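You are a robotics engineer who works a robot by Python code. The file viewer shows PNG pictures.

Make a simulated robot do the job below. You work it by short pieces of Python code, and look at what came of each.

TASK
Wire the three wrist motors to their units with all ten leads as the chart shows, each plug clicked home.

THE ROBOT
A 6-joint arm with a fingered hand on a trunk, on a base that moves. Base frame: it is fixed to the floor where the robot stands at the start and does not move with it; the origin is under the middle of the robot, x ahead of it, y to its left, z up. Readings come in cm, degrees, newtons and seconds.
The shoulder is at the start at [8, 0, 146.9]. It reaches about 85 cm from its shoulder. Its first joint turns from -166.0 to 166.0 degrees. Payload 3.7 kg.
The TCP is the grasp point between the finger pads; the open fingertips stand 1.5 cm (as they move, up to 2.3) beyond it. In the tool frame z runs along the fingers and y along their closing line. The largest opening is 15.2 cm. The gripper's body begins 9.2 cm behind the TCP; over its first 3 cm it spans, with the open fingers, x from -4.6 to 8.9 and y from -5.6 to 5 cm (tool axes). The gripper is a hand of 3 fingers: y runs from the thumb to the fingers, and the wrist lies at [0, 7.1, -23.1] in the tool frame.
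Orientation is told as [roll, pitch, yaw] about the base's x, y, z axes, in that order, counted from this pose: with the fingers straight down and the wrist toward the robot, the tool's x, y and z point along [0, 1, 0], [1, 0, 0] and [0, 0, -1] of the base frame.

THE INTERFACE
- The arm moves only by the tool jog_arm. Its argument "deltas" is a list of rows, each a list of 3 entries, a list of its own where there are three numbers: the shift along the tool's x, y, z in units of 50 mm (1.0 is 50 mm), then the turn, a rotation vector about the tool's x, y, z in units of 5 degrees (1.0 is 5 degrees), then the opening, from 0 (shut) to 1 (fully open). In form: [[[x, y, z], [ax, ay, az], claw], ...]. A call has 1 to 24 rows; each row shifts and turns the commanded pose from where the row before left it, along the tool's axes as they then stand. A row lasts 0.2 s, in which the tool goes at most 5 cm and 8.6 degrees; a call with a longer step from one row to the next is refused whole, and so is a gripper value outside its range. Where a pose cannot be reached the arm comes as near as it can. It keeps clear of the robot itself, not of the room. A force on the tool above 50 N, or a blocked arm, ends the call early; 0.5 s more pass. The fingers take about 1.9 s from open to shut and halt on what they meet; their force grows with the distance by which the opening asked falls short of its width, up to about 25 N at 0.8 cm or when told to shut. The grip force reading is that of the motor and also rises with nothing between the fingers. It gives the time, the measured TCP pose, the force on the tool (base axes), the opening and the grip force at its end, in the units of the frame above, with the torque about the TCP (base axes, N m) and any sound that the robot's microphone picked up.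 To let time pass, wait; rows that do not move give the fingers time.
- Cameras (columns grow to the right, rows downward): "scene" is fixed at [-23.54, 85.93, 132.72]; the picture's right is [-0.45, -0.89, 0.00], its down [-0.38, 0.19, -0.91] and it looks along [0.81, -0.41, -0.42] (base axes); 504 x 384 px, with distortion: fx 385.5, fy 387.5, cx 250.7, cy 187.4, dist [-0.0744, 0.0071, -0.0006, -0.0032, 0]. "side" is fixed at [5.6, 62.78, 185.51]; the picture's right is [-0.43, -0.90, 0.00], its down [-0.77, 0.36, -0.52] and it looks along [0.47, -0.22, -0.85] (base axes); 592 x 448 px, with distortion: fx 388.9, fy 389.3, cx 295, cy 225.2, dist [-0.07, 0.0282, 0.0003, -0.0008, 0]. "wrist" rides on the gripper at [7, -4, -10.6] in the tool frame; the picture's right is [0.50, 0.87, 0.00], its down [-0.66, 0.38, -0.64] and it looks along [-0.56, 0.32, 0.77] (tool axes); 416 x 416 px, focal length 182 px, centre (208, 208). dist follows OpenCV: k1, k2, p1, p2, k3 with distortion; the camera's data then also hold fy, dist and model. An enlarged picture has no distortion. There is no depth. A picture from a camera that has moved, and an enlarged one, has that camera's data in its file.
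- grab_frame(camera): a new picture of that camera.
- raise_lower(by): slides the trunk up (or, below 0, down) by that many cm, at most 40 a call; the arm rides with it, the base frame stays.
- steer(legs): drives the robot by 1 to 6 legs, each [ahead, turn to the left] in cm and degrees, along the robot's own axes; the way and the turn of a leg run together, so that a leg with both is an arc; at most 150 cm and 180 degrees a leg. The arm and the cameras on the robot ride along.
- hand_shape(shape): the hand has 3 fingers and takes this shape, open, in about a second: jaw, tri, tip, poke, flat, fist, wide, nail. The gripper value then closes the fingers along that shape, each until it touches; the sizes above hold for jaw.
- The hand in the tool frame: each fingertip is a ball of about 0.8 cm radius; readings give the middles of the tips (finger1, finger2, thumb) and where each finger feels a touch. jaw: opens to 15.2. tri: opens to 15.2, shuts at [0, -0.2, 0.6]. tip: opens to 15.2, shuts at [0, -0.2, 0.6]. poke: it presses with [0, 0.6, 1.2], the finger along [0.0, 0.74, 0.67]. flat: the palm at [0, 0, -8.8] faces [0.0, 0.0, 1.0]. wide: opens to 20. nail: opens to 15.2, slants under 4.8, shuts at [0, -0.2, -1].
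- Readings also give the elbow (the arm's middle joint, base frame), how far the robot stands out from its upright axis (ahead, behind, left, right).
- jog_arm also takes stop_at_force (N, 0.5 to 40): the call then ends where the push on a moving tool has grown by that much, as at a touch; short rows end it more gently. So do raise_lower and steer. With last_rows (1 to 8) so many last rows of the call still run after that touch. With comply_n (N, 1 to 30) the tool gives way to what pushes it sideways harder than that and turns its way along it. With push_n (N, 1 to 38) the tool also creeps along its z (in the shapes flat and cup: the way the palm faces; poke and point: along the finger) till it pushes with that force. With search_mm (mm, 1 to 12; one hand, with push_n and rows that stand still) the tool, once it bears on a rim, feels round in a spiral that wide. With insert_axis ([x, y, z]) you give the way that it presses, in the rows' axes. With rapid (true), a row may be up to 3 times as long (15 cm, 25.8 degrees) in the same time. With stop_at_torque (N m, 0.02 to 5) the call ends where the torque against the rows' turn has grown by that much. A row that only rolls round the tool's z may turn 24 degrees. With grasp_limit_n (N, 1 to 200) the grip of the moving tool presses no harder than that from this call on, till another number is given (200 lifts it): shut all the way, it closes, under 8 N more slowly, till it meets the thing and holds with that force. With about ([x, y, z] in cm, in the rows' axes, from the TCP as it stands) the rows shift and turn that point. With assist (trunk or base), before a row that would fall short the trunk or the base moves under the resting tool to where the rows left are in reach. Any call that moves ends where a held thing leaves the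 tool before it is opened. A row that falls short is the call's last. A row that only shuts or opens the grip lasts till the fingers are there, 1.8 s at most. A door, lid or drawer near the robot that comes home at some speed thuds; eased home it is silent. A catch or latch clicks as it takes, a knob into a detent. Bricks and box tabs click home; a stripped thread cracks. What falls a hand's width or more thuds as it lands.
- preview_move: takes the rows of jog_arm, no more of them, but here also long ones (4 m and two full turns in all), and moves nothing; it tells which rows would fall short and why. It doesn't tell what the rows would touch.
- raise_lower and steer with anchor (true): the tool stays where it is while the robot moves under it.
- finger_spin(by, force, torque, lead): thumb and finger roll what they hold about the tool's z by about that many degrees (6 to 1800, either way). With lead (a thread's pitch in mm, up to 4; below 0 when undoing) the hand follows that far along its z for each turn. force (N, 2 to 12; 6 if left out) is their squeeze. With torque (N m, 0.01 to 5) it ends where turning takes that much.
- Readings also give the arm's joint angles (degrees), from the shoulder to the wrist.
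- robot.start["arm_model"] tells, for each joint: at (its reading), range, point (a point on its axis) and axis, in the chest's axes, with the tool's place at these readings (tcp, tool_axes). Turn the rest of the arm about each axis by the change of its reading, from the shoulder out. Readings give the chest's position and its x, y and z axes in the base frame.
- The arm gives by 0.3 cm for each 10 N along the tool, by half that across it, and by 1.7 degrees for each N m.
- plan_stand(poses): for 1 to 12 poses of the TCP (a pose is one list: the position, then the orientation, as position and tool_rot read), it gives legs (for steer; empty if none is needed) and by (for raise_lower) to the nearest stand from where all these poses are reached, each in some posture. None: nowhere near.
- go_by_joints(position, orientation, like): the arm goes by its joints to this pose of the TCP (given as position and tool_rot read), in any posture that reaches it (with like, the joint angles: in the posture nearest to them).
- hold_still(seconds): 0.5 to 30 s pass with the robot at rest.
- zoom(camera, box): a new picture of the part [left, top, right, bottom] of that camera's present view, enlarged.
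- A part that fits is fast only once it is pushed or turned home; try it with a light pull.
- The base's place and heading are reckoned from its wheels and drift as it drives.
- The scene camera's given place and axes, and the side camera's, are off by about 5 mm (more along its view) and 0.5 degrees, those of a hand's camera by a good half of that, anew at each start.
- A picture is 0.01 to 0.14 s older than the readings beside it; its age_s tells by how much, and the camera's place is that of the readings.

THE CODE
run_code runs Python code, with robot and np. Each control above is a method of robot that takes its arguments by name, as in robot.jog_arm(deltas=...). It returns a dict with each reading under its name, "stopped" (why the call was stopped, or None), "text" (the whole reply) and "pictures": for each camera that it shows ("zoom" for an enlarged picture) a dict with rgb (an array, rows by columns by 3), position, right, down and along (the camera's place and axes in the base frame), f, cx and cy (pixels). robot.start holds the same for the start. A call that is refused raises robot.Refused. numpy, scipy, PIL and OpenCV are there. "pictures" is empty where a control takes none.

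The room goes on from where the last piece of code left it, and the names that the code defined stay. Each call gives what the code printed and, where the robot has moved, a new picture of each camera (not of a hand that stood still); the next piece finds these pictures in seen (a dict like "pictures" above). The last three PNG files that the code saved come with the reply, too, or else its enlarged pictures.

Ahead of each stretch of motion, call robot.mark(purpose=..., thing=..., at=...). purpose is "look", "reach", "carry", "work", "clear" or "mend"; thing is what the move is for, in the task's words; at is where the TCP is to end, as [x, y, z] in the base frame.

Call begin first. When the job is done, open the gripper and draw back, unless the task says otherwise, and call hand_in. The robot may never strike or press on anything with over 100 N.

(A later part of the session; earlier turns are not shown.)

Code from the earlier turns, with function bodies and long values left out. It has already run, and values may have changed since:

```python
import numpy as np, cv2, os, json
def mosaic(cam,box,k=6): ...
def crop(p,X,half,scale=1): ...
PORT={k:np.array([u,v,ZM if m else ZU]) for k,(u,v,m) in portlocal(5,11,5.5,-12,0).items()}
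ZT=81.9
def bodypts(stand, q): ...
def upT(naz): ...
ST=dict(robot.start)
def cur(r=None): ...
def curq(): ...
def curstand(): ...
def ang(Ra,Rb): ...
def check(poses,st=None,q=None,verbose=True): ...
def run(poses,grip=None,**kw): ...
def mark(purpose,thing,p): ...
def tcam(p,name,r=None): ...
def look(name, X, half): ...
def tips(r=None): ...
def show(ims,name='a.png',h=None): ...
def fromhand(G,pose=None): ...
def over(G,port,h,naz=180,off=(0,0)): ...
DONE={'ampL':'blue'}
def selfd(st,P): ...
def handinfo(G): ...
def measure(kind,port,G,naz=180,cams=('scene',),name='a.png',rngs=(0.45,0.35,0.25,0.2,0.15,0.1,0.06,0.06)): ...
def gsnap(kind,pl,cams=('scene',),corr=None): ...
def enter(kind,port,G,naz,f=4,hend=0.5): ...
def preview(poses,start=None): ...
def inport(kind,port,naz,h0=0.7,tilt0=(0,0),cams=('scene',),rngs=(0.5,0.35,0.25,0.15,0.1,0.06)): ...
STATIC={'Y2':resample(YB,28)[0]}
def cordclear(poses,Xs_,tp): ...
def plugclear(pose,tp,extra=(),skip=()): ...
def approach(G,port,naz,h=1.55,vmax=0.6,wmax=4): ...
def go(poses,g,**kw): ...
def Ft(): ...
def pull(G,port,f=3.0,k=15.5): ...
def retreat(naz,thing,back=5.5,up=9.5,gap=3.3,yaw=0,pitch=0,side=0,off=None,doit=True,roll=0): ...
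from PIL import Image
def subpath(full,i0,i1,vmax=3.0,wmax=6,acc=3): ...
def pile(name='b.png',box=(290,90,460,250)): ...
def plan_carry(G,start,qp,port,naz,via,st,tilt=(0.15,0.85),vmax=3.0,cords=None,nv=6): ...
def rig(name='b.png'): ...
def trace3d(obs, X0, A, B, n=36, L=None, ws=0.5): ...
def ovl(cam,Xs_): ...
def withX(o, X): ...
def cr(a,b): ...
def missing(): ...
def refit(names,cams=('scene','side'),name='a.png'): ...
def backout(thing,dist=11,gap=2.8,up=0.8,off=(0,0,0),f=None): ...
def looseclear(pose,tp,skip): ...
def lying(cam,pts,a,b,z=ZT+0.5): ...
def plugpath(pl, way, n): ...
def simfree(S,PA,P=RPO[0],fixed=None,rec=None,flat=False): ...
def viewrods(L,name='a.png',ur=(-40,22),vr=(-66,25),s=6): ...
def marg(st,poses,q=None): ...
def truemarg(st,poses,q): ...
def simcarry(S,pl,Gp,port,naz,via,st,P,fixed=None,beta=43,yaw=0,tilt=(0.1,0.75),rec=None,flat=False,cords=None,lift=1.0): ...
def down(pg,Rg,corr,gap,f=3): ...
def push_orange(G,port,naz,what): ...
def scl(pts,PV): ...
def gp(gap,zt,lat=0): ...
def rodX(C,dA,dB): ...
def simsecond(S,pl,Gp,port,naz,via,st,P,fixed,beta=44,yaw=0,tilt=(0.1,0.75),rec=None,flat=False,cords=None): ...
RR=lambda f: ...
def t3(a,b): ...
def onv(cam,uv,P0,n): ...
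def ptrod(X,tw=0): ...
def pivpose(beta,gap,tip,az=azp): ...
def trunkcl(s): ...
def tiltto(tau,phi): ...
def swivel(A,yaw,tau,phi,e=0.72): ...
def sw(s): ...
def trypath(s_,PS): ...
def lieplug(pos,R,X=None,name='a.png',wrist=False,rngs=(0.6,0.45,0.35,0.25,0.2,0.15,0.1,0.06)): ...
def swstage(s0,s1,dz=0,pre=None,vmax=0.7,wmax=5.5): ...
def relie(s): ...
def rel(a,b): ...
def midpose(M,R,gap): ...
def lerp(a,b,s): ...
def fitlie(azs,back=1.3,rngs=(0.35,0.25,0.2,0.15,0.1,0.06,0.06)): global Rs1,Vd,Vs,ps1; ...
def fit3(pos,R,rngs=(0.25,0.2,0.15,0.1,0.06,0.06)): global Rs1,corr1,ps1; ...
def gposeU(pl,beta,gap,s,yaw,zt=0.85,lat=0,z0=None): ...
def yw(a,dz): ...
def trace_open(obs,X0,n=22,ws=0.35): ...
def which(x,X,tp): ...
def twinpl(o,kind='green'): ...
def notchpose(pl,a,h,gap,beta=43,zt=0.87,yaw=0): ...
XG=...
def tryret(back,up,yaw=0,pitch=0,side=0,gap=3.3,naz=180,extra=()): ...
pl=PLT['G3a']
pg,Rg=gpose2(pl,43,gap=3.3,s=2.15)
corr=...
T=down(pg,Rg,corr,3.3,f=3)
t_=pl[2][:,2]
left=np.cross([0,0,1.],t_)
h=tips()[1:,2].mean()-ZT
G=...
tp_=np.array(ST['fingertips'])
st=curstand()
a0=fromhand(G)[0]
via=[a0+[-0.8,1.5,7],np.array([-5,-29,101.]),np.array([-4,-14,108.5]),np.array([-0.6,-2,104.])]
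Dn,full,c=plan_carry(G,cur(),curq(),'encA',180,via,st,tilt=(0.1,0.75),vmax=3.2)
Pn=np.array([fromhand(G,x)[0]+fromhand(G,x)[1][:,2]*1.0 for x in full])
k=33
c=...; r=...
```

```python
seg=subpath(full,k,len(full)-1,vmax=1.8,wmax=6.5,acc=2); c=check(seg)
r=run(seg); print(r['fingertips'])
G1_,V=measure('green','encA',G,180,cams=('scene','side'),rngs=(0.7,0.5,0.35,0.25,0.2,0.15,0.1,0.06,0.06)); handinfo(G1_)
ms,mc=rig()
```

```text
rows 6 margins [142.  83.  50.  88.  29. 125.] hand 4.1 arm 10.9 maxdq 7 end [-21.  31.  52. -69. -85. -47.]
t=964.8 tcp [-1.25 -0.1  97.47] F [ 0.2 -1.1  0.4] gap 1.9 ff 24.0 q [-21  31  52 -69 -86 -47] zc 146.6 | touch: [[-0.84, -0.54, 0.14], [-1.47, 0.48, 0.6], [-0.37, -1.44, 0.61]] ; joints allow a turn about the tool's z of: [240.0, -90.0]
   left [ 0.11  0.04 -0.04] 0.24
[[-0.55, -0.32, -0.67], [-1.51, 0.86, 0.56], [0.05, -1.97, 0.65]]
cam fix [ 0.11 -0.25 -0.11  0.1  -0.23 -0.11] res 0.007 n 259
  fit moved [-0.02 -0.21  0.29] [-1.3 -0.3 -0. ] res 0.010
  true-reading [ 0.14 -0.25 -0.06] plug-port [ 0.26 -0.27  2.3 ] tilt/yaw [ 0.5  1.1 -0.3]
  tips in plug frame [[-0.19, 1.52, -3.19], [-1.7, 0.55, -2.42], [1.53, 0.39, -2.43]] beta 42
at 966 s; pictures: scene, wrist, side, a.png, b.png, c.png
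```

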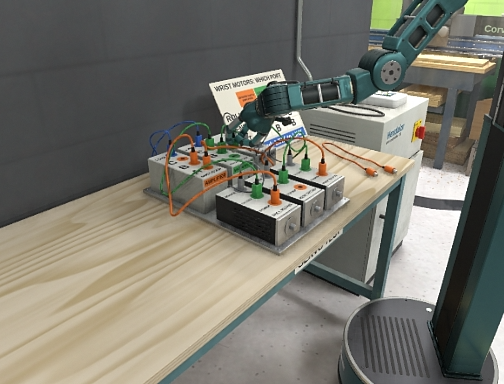

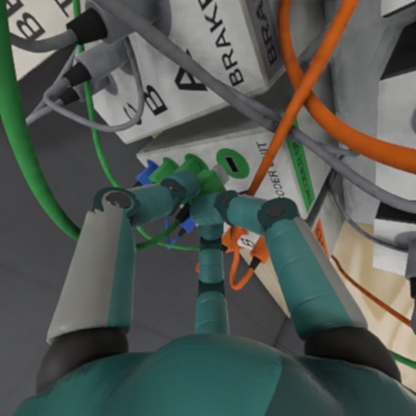

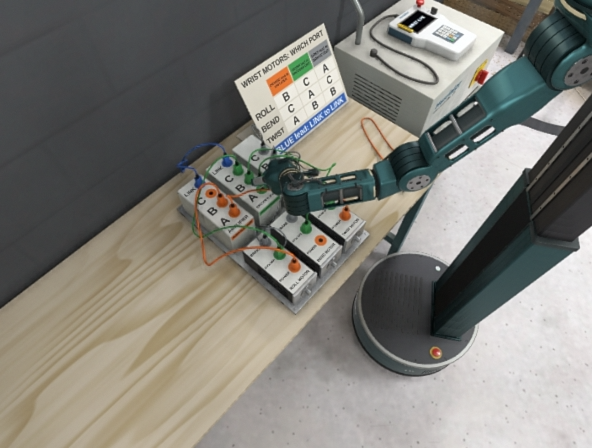

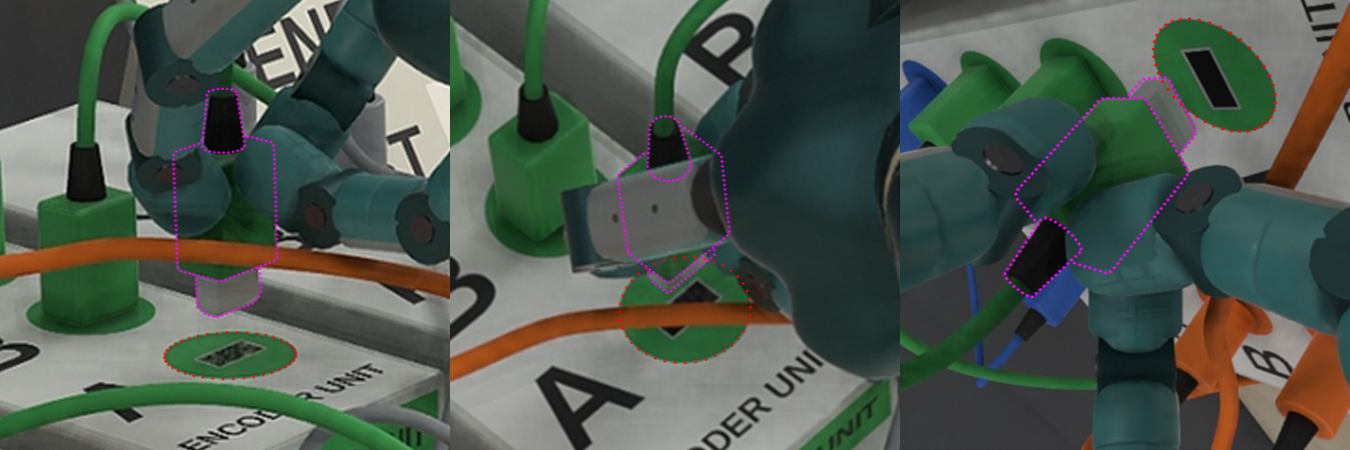

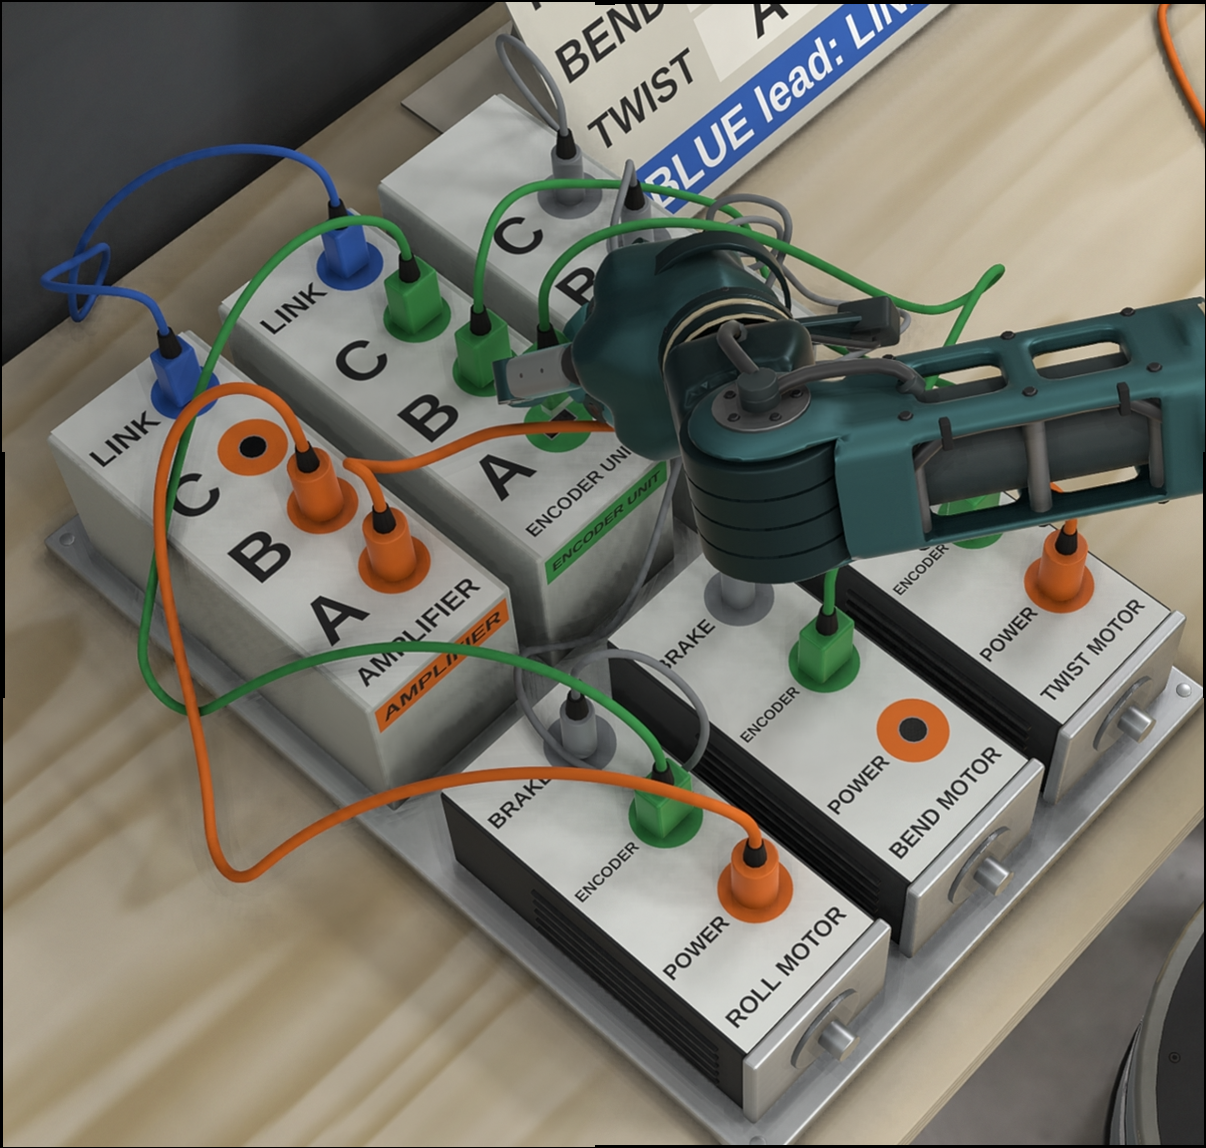

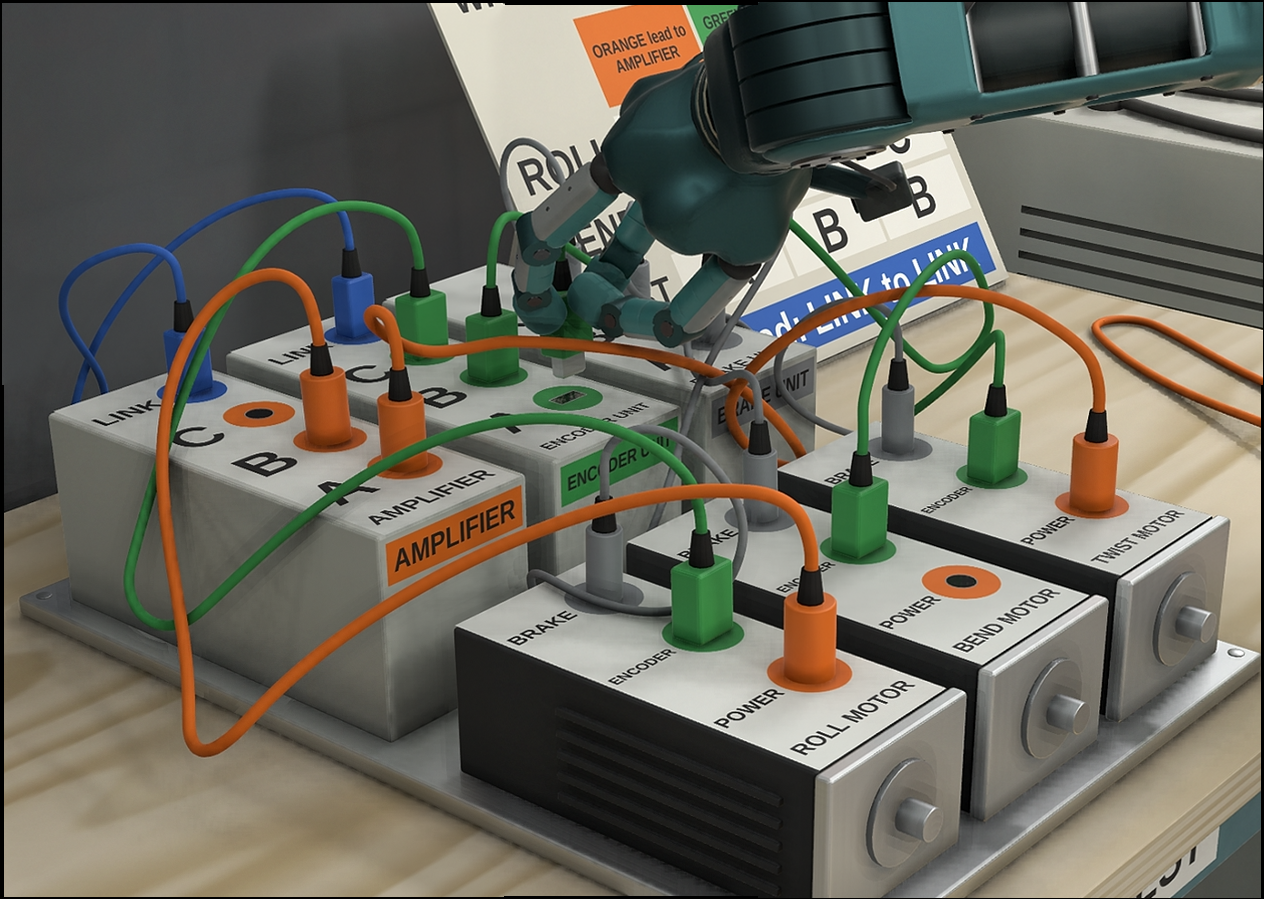

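```python
G=G1_; naz=180
approach(G,'encA',naz,h=1.5)
G1_,V=measure('green','encA',G,naz,cams=('scene','side'),name='b.png',rngs=(0.35,0.25,0.15,0.1,0.06)); handinfo(G1_)
d=fromhand(G1_)[0]-PORT['encA']; da=ang(fromhand(G1_)[1],upT(180))
if np.abs(d[:2]).max()<0.3 and abs(d[2]-1.5)<0.35 and da<4:
    G=G1_; mark('work','press the green BEND plug home at encoder A',over(G,'encA',0,naz)[0])
    ent=enter('green','encA',G,naz,f=3.5,hend=0.55); h=(fromhand(G)[0]-PORT['encA'])[2]; print(ST['fingertips'])
    pos_,R_,corr_=inport('green','encA',naz,h,cams=('scene','side'))
```

```text
rows 3 margins [142.  90.  39.  93.  30. 126.] hand 1.4 arm 8.0 maxdq 8 end [-22.  34.  41. -71. -83. -38.]
t=966.3 tcp [-1.57  0.29 96.68] F [-0.4 -1.   1.1] gap 1.79 ff 24.4 q [-22  32  48 -70 -85 -44] zc 146.6 | touch: [-, [-1.42, 0.56, 0.58], [-0.2, -1.49, 0.6]] ; joints allow a turn about the tool's z of: [240.0, -90.0]
   left [ 0.02 -0.11 -0.03] 0.54
cam fix [ 0.18 -0.22  0.04  0.08 -0.2  -0.04] res 0.006 n 261
  fit moved [-0.19  0.24  0.13] [-1.9  0.2 -0.7] res 0.008
  true-reading [ 0.2  -0.22  0.08] plug-port [-0.06  0.06  1.49] tilt/yaw [-0.6  2.   0.7]
  tips in plug frame [[-0.25, 1.44, -3.93], [-1.73, 0.57, -2.45], [1.5, 0.45, -2.45]] beta 44
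t=968.4 tcp [-1.63  0.13 95.87] F [-0.1  0.   0.2] gap 1.78 ff 25.4 q [-22  32  45 -72 -85 -39] zc 146.59 | touch: [[-1.71, -1.01, -0.34], [-1.39, 0.36, 0.53], [-0.18, -1.45, 0.64]] ; joints allow a turn about the tool's z of: [230.0, -100.0] ; stopped in row 6: the force on the tool changed by as much as was asked; the commanded pose now lies on the row's line, as far along as the tool got
   left [ 0.04  0.09 -0.18] 0.43
   plug-port [-0.04 -0.08  0.73]
[[-1.18, -0.74, -1.13], [-1.51, 0.86, 0.56], [0.05, -1.97, 0.65]]
cam fix [ 0.17 -0.31 -0.08  0.11 -0.13 -0.02] res 0.008 n 260
  h 0.81 tilt [ 0. -1.] off [-0.03  0.01] top leans [-0.02 -0.  ] res 0.009 true-reading [ 0.19 -0.31 -0.04]
at 968 s; pictures: scene, wrist, side, b.png, a.png
```

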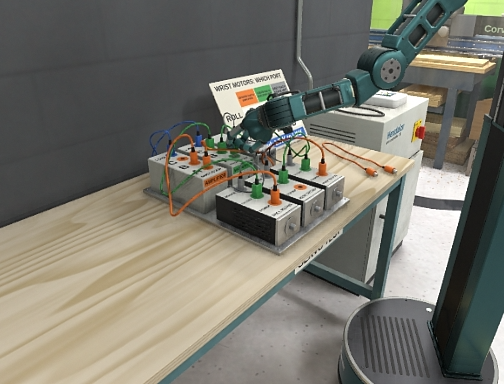

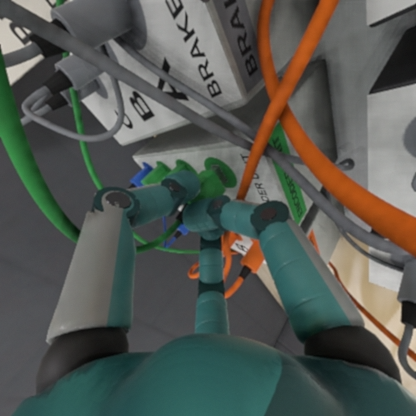

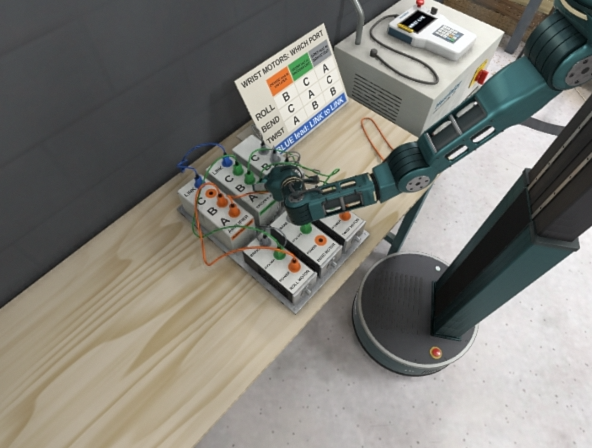

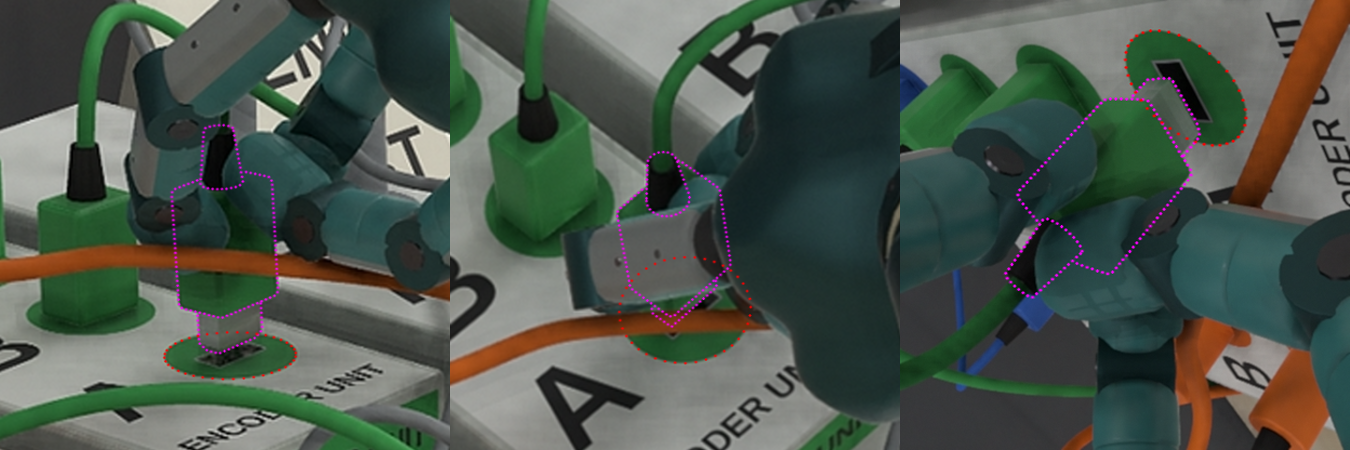

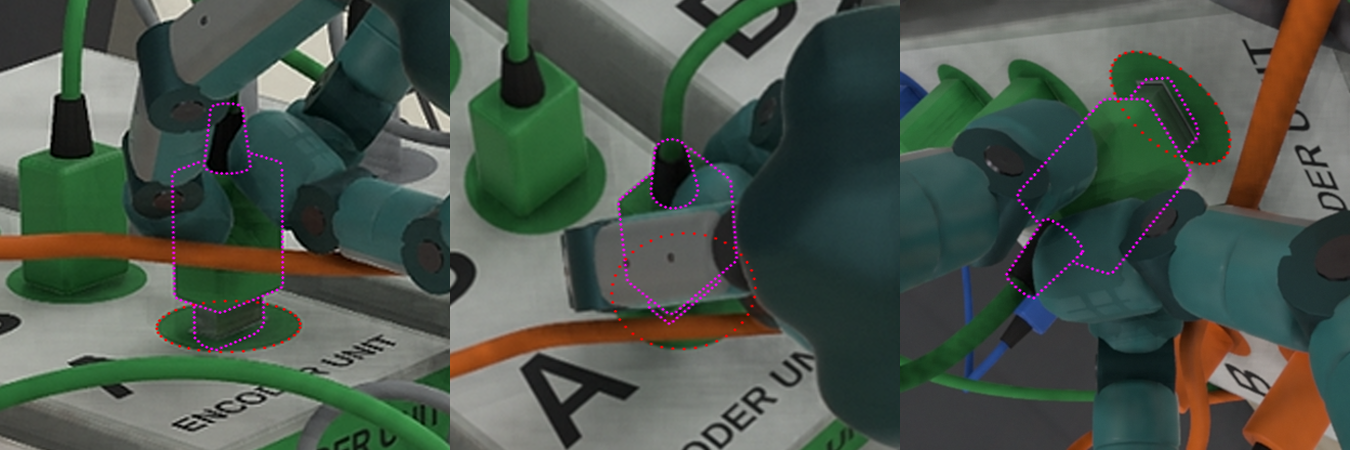

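```python
p,R=cur(); tot=0.81+1.05
r=run([(p+np.array([0,0,-tot*(i+1)/10]),R) for i in range(10)],stop_at_force=17)
print(r['text'] if isinstance(r,dict) else r)
print(inport('green','encA',180,0.03,cams=('scene','side'),rngs=(0.3,0.25,0.15,0.1,0.06)))
```

```text
t=970.7 tcp [-1.5   0.2  94.87] F [-0.8 -1.  15.8] gap 1.77 ff 25.0 q [-22  35  37 -73 -83 -33] zc 146.67 | touch: [-, [-1.37, 0.51, 0.54], [-0.19, -1.44, 0.6]] ; joints allow a turn about the tool's z of: [230.0, -100.0] ; heard: snap
   left [-0.13 -0.07 -0.86] 0.94
time: 970.7
position: [72.1, 39.65, 95.12]
tool_rot: [-40.6, 20.7, 133.1]
force: [-0.4, -1.2, 15.8]
moment: [0.04, -0.14, -0.04]
finger_gap: 1.77
finger_force: 25.0
shape: jaw
fingertips: [[-1.18, -0.74, -1.13], [-1.51, 0.86, 0.56], [0.05, -1.97, 0.65]]
touch: [-, [-1.37, 0.51, 0.54], [-0.19, -1.44, 0.6]]
joint angles: [-22.2, 34.7, 0.0, 37.0, -72.6, -83.1, -33.1]
elbow: [45.54, 16.05, 120.48]
joints allow a turn about the tool's z of: [230.0, -100.0]
trunk travel left (down, up): [-82.7, 1.3]
robot x, y, heading: [34.7, -11.8, 51.0]
stands out: [67.0, 26.8, 30.4, 30.4]
chest position: [34.31, -11.83, 146.67]
chest axes: [[0.6246, 0.7809, 0.0024], [-0.7809, 0.6246, 0.0], [-0.0015, -0.0019, 1.0]]
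heard: snap
cam fix [ 0.07 -0.27 -0.1   0.19 -0.2   0.02] res 0.005 n 243
  h 0.01 tilt [-0.1 -0.2] off [-0.02  0.01] top leans [-0.  0.] res 0.009 true-reading [ 0.08 -0.25 -0.04]
(array([-2.00478539e-02,  6.55737465e-03,  9.28849324e+01]), array([[-3.54130017e-06, -9.99993887e-01,  3.49642795e-03],
       [-9.99997948e-01, -3.54130017e-06, -2.02565920e-03],
       [ 2.02565920e-03, -3.49642795e-03, -9.99991836e-01]]), array([ 0.08404046, -0.25195425, -0.03846862]))
at 971 s; pictures: scene, wrist, side, a.png
```

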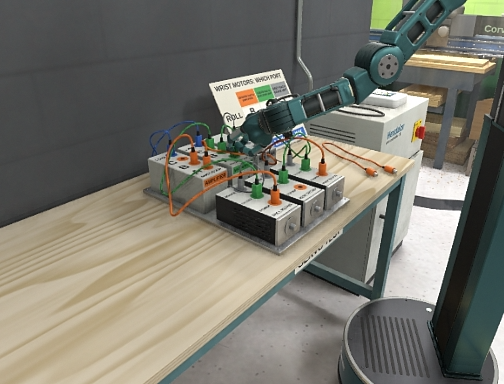

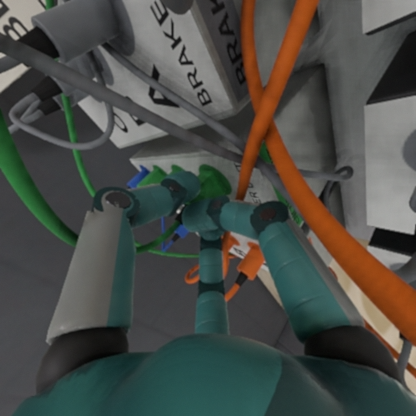

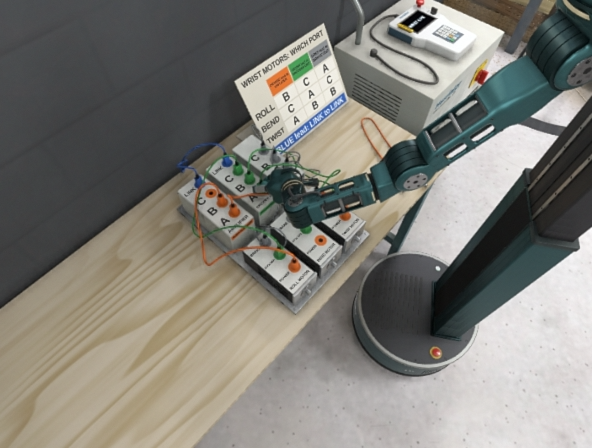

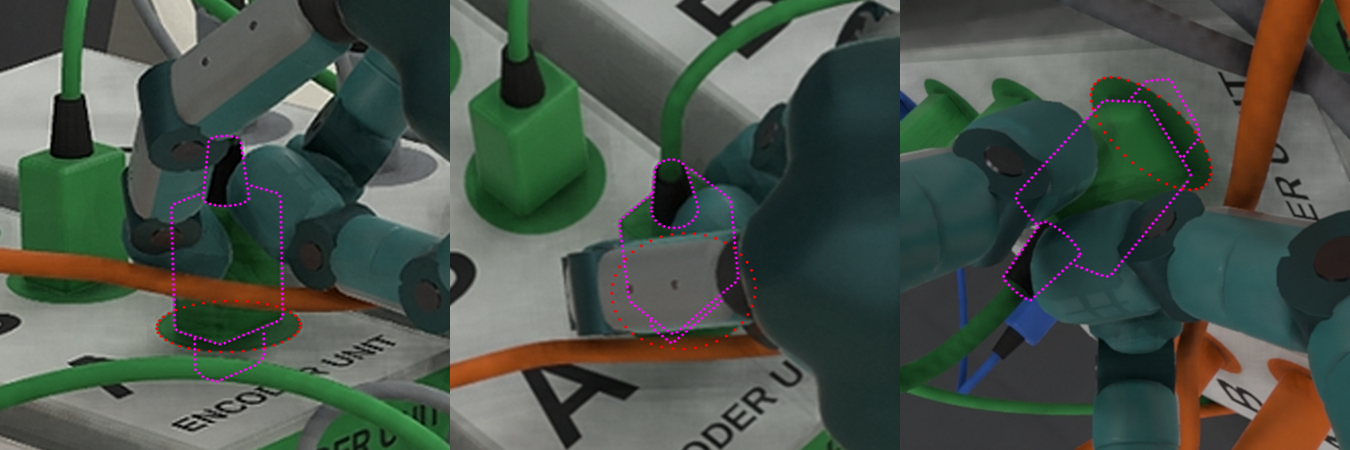

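```python
import inspect
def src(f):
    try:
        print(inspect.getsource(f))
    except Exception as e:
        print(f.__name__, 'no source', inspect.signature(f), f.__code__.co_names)
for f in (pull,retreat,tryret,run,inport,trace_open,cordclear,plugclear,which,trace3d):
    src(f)
```

```text
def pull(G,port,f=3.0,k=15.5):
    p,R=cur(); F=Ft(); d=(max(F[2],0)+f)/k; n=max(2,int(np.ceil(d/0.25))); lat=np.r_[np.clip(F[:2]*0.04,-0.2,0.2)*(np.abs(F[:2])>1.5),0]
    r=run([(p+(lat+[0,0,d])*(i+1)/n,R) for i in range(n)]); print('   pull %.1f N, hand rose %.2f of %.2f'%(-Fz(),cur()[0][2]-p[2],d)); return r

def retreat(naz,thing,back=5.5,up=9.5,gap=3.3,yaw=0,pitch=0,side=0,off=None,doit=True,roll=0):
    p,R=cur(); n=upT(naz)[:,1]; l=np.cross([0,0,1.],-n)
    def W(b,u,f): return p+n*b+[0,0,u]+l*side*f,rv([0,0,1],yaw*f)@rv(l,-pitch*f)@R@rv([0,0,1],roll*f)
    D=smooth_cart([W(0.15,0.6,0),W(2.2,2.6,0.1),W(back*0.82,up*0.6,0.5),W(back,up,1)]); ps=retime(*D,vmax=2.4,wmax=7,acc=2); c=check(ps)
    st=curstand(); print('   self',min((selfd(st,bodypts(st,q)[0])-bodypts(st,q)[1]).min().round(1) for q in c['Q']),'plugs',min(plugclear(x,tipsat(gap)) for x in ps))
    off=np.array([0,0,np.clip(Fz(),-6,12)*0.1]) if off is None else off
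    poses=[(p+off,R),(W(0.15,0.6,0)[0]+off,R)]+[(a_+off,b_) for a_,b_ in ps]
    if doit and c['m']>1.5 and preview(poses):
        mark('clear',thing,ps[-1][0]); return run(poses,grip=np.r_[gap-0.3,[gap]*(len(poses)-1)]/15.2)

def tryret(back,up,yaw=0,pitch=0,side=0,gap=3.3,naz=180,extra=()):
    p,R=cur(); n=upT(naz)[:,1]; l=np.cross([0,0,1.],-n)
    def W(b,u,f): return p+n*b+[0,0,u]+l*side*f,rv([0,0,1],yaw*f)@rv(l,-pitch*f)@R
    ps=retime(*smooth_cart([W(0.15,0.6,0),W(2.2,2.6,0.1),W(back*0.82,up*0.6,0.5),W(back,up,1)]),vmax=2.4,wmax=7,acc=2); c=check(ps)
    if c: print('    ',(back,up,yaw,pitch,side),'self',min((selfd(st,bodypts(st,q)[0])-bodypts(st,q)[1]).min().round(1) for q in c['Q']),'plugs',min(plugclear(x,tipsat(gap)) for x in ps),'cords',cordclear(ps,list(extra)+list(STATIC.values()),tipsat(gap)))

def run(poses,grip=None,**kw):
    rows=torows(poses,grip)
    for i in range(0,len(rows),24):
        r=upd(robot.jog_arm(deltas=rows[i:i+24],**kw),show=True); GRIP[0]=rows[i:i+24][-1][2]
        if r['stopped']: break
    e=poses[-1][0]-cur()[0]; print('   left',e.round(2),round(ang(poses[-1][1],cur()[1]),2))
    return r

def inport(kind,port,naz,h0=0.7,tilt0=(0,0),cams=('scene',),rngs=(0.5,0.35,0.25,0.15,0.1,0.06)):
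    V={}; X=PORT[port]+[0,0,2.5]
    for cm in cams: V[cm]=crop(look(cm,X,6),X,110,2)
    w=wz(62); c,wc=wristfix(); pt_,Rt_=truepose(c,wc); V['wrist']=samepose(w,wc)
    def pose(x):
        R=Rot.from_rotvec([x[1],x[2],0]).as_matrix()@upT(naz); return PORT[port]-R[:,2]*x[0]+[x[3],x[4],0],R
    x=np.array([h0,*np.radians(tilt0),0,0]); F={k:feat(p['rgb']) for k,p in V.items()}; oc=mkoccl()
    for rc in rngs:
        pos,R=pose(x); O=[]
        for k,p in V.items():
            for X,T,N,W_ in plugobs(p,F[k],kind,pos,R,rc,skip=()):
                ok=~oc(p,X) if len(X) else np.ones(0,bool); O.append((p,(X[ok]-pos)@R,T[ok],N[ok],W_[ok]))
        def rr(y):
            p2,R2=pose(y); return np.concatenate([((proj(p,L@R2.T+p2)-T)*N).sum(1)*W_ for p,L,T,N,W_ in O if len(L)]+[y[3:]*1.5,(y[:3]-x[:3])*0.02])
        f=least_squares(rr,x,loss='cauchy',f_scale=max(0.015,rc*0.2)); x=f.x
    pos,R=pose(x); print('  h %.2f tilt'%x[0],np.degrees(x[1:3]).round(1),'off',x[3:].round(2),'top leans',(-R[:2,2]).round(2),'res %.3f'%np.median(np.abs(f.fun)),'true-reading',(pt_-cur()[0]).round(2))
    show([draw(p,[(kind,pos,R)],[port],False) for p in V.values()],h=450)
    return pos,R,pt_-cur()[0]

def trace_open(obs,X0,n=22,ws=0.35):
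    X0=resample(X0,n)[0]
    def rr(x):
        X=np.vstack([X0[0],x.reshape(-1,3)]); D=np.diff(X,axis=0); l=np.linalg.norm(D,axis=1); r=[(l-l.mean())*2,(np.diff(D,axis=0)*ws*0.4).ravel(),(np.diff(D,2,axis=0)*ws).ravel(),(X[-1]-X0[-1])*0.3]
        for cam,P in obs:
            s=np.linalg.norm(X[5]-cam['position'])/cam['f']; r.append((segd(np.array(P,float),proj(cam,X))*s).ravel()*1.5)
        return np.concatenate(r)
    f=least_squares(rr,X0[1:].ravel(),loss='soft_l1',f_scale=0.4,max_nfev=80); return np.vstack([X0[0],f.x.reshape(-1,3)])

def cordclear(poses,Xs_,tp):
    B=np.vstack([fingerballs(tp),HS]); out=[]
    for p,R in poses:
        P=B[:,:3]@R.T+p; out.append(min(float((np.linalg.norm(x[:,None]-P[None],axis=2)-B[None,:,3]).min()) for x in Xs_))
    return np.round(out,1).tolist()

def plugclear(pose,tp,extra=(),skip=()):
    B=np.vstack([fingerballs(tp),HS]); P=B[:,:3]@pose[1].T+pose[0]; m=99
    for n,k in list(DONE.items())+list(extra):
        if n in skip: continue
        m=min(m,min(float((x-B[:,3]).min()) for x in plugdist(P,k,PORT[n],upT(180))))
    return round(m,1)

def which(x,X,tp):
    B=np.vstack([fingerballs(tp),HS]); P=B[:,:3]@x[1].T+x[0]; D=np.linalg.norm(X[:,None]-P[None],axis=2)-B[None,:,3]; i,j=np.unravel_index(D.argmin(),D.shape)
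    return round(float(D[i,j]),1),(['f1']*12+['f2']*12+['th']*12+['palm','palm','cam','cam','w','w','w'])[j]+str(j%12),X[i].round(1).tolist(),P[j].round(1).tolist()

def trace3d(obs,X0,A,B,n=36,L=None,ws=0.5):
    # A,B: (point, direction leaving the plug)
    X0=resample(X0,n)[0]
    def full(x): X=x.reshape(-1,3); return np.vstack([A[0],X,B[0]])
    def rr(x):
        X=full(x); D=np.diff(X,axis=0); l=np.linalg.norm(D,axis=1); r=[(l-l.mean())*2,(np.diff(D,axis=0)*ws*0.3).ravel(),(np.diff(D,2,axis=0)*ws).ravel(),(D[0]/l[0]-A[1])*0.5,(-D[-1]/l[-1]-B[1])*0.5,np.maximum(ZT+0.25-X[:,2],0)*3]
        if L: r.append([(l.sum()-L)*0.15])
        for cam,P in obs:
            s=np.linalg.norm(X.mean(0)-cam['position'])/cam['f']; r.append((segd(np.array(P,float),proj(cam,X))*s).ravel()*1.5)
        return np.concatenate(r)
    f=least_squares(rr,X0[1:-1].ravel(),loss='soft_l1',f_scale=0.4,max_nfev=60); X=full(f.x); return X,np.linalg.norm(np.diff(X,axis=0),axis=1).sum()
at 971 s; pictures: none, as the robot has not moved
```

```python
r=pull(G,'encA',2.0,14.5)
print(Ft())
inport('green','encA',180,0.03,cams=('scene','side'),rngs=(0.3,0.25,0.15,0.1,0.06));
```

```text
t=971.9 tcp [-1.590e+00  7.000e-02  9.503e+01] F [-1.7  1.7 -2.8] gap 1.76 ff 24.9 q [-22  33  41 -72 -84 -37] zc 146.58 | touch: [-, [-1.34, 0.52, 0.56], [-0.17, -1.38, 0.61]] ; joints allow a turn about the tool's z of: [230.0, -100.0]
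   left [0.09 0.13 1.07] 1.26
   pull 2.8 N, hand rose 0.16 of 1.23
[-1.70826969  1.70933165 -2.8       ]
cam fix [ 0.17 -0.3  -0.18  0.09 -0.2  -0.19] res 0.006 n 233
  h 0.01 tilt [-0.   0.2] off [-0.01  0.  ] top leans [0. 0.] res 0.009 true-reading [ 0.21 -0.32 -0.13]
at 972 s; pictures: scene, wrist, side, a.png
```

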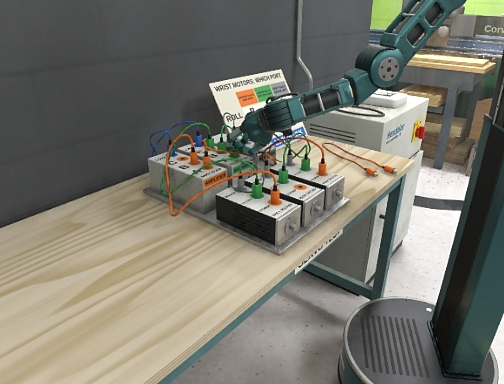

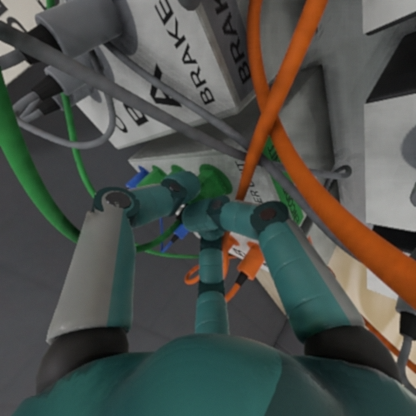

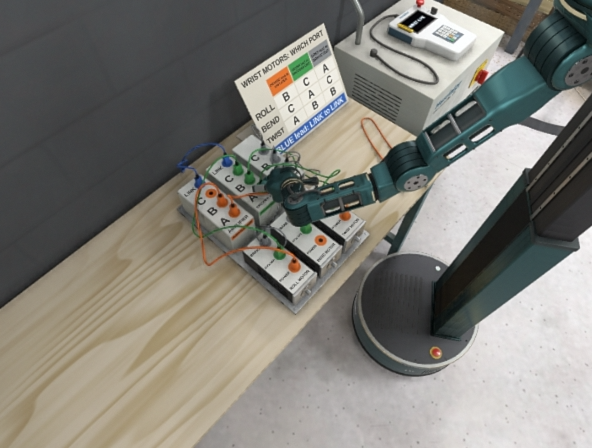

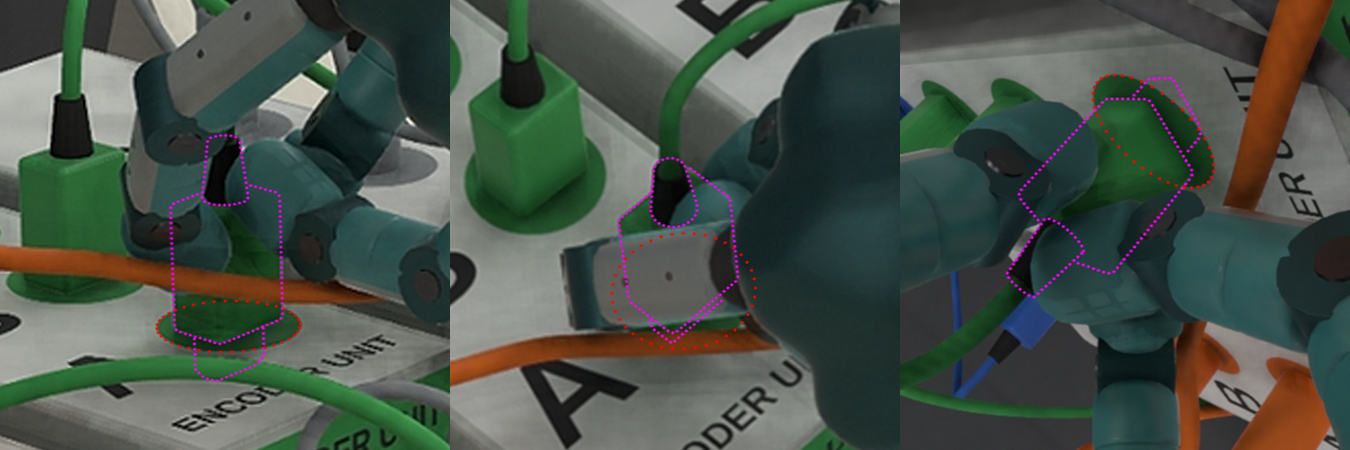

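```python
DONE['encA']='green'
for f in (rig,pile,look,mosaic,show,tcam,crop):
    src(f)
```

```text
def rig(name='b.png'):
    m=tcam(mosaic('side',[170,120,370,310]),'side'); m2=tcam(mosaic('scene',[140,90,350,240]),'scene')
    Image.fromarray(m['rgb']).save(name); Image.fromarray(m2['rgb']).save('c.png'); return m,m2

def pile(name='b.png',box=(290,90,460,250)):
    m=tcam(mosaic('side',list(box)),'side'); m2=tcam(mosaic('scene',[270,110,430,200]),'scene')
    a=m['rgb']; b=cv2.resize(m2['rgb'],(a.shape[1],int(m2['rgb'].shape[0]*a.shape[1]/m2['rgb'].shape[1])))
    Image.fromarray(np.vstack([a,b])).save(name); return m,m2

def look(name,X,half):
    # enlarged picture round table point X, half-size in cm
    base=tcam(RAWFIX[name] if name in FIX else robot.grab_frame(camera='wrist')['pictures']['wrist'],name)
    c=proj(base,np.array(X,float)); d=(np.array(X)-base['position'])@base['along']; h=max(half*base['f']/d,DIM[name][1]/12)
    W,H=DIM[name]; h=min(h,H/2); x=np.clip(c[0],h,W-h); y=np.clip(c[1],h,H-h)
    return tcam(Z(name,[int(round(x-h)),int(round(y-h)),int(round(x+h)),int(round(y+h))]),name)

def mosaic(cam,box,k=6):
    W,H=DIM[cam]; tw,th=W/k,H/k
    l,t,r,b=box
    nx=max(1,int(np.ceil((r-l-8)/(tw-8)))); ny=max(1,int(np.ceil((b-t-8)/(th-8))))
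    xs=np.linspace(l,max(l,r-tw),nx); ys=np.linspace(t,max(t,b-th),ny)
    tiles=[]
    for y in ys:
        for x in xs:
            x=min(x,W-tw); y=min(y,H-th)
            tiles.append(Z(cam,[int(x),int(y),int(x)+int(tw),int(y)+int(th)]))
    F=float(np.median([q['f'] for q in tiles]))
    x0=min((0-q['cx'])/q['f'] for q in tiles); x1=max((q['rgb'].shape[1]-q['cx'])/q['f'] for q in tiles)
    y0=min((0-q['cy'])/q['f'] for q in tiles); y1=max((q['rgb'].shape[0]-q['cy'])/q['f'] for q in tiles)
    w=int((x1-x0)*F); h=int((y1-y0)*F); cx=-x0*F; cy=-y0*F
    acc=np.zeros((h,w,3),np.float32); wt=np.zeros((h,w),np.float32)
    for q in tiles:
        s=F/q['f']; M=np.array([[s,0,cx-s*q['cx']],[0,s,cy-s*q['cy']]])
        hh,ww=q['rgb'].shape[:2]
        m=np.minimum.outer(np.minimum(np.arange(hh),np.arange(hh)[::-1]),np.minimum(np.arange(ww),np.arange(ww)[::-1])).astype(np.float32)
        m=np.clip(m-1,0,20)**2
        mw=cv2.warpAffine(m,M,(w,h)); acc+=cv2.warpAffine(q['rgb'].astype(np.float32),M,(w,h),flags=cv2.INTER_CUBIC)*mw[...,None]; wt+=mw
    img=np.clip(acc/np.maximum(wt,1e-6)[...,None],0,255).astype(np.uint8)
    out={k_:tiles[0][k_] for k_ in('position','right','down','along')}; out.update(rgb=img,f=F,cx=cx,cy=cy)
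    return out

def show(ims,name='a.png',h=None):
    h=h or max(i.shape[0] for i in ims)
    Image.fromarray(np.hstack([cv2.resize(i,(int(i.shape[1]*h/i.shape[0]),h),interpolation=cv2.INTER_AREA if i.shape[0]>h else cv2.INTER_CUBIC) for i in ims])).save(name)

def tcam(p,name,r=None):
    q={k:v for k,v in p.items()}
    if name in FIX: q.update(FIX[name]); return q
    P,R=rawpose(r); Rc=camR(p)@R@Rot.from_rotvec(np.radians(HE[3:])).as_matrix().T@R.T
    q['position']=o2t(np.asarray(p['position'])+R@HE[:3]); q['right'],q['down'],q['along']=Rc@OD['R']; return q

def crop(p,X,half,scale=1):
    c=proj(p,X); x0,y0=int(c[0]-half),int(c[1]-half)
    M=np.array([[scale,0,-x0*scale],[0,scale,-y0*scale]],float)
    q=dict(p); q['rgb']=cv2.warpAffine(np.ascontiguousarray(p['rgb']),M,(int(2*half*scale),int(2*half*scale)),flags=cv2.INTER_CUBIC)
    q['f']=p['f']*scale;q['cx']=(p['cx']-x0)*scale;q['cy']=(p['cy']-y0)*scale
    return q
at 972 s; pictures: none, as the robot has not moved
```

```python
m,m2=rig()
print(m['rgb'].shape,m2['rgb'].shape)
w=tcam(mosaic('wrist',[0,0,416,416],k=2),'wrist'); Image.fromarray(w['rgb']).save('a.png'); print(w['rgb'].shape)
```

```text
(1148, 1206, 3) (899, 1264, 3)
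(832, 832, 3)
at 972 s; pictures: b.png, c.png, a.png
```

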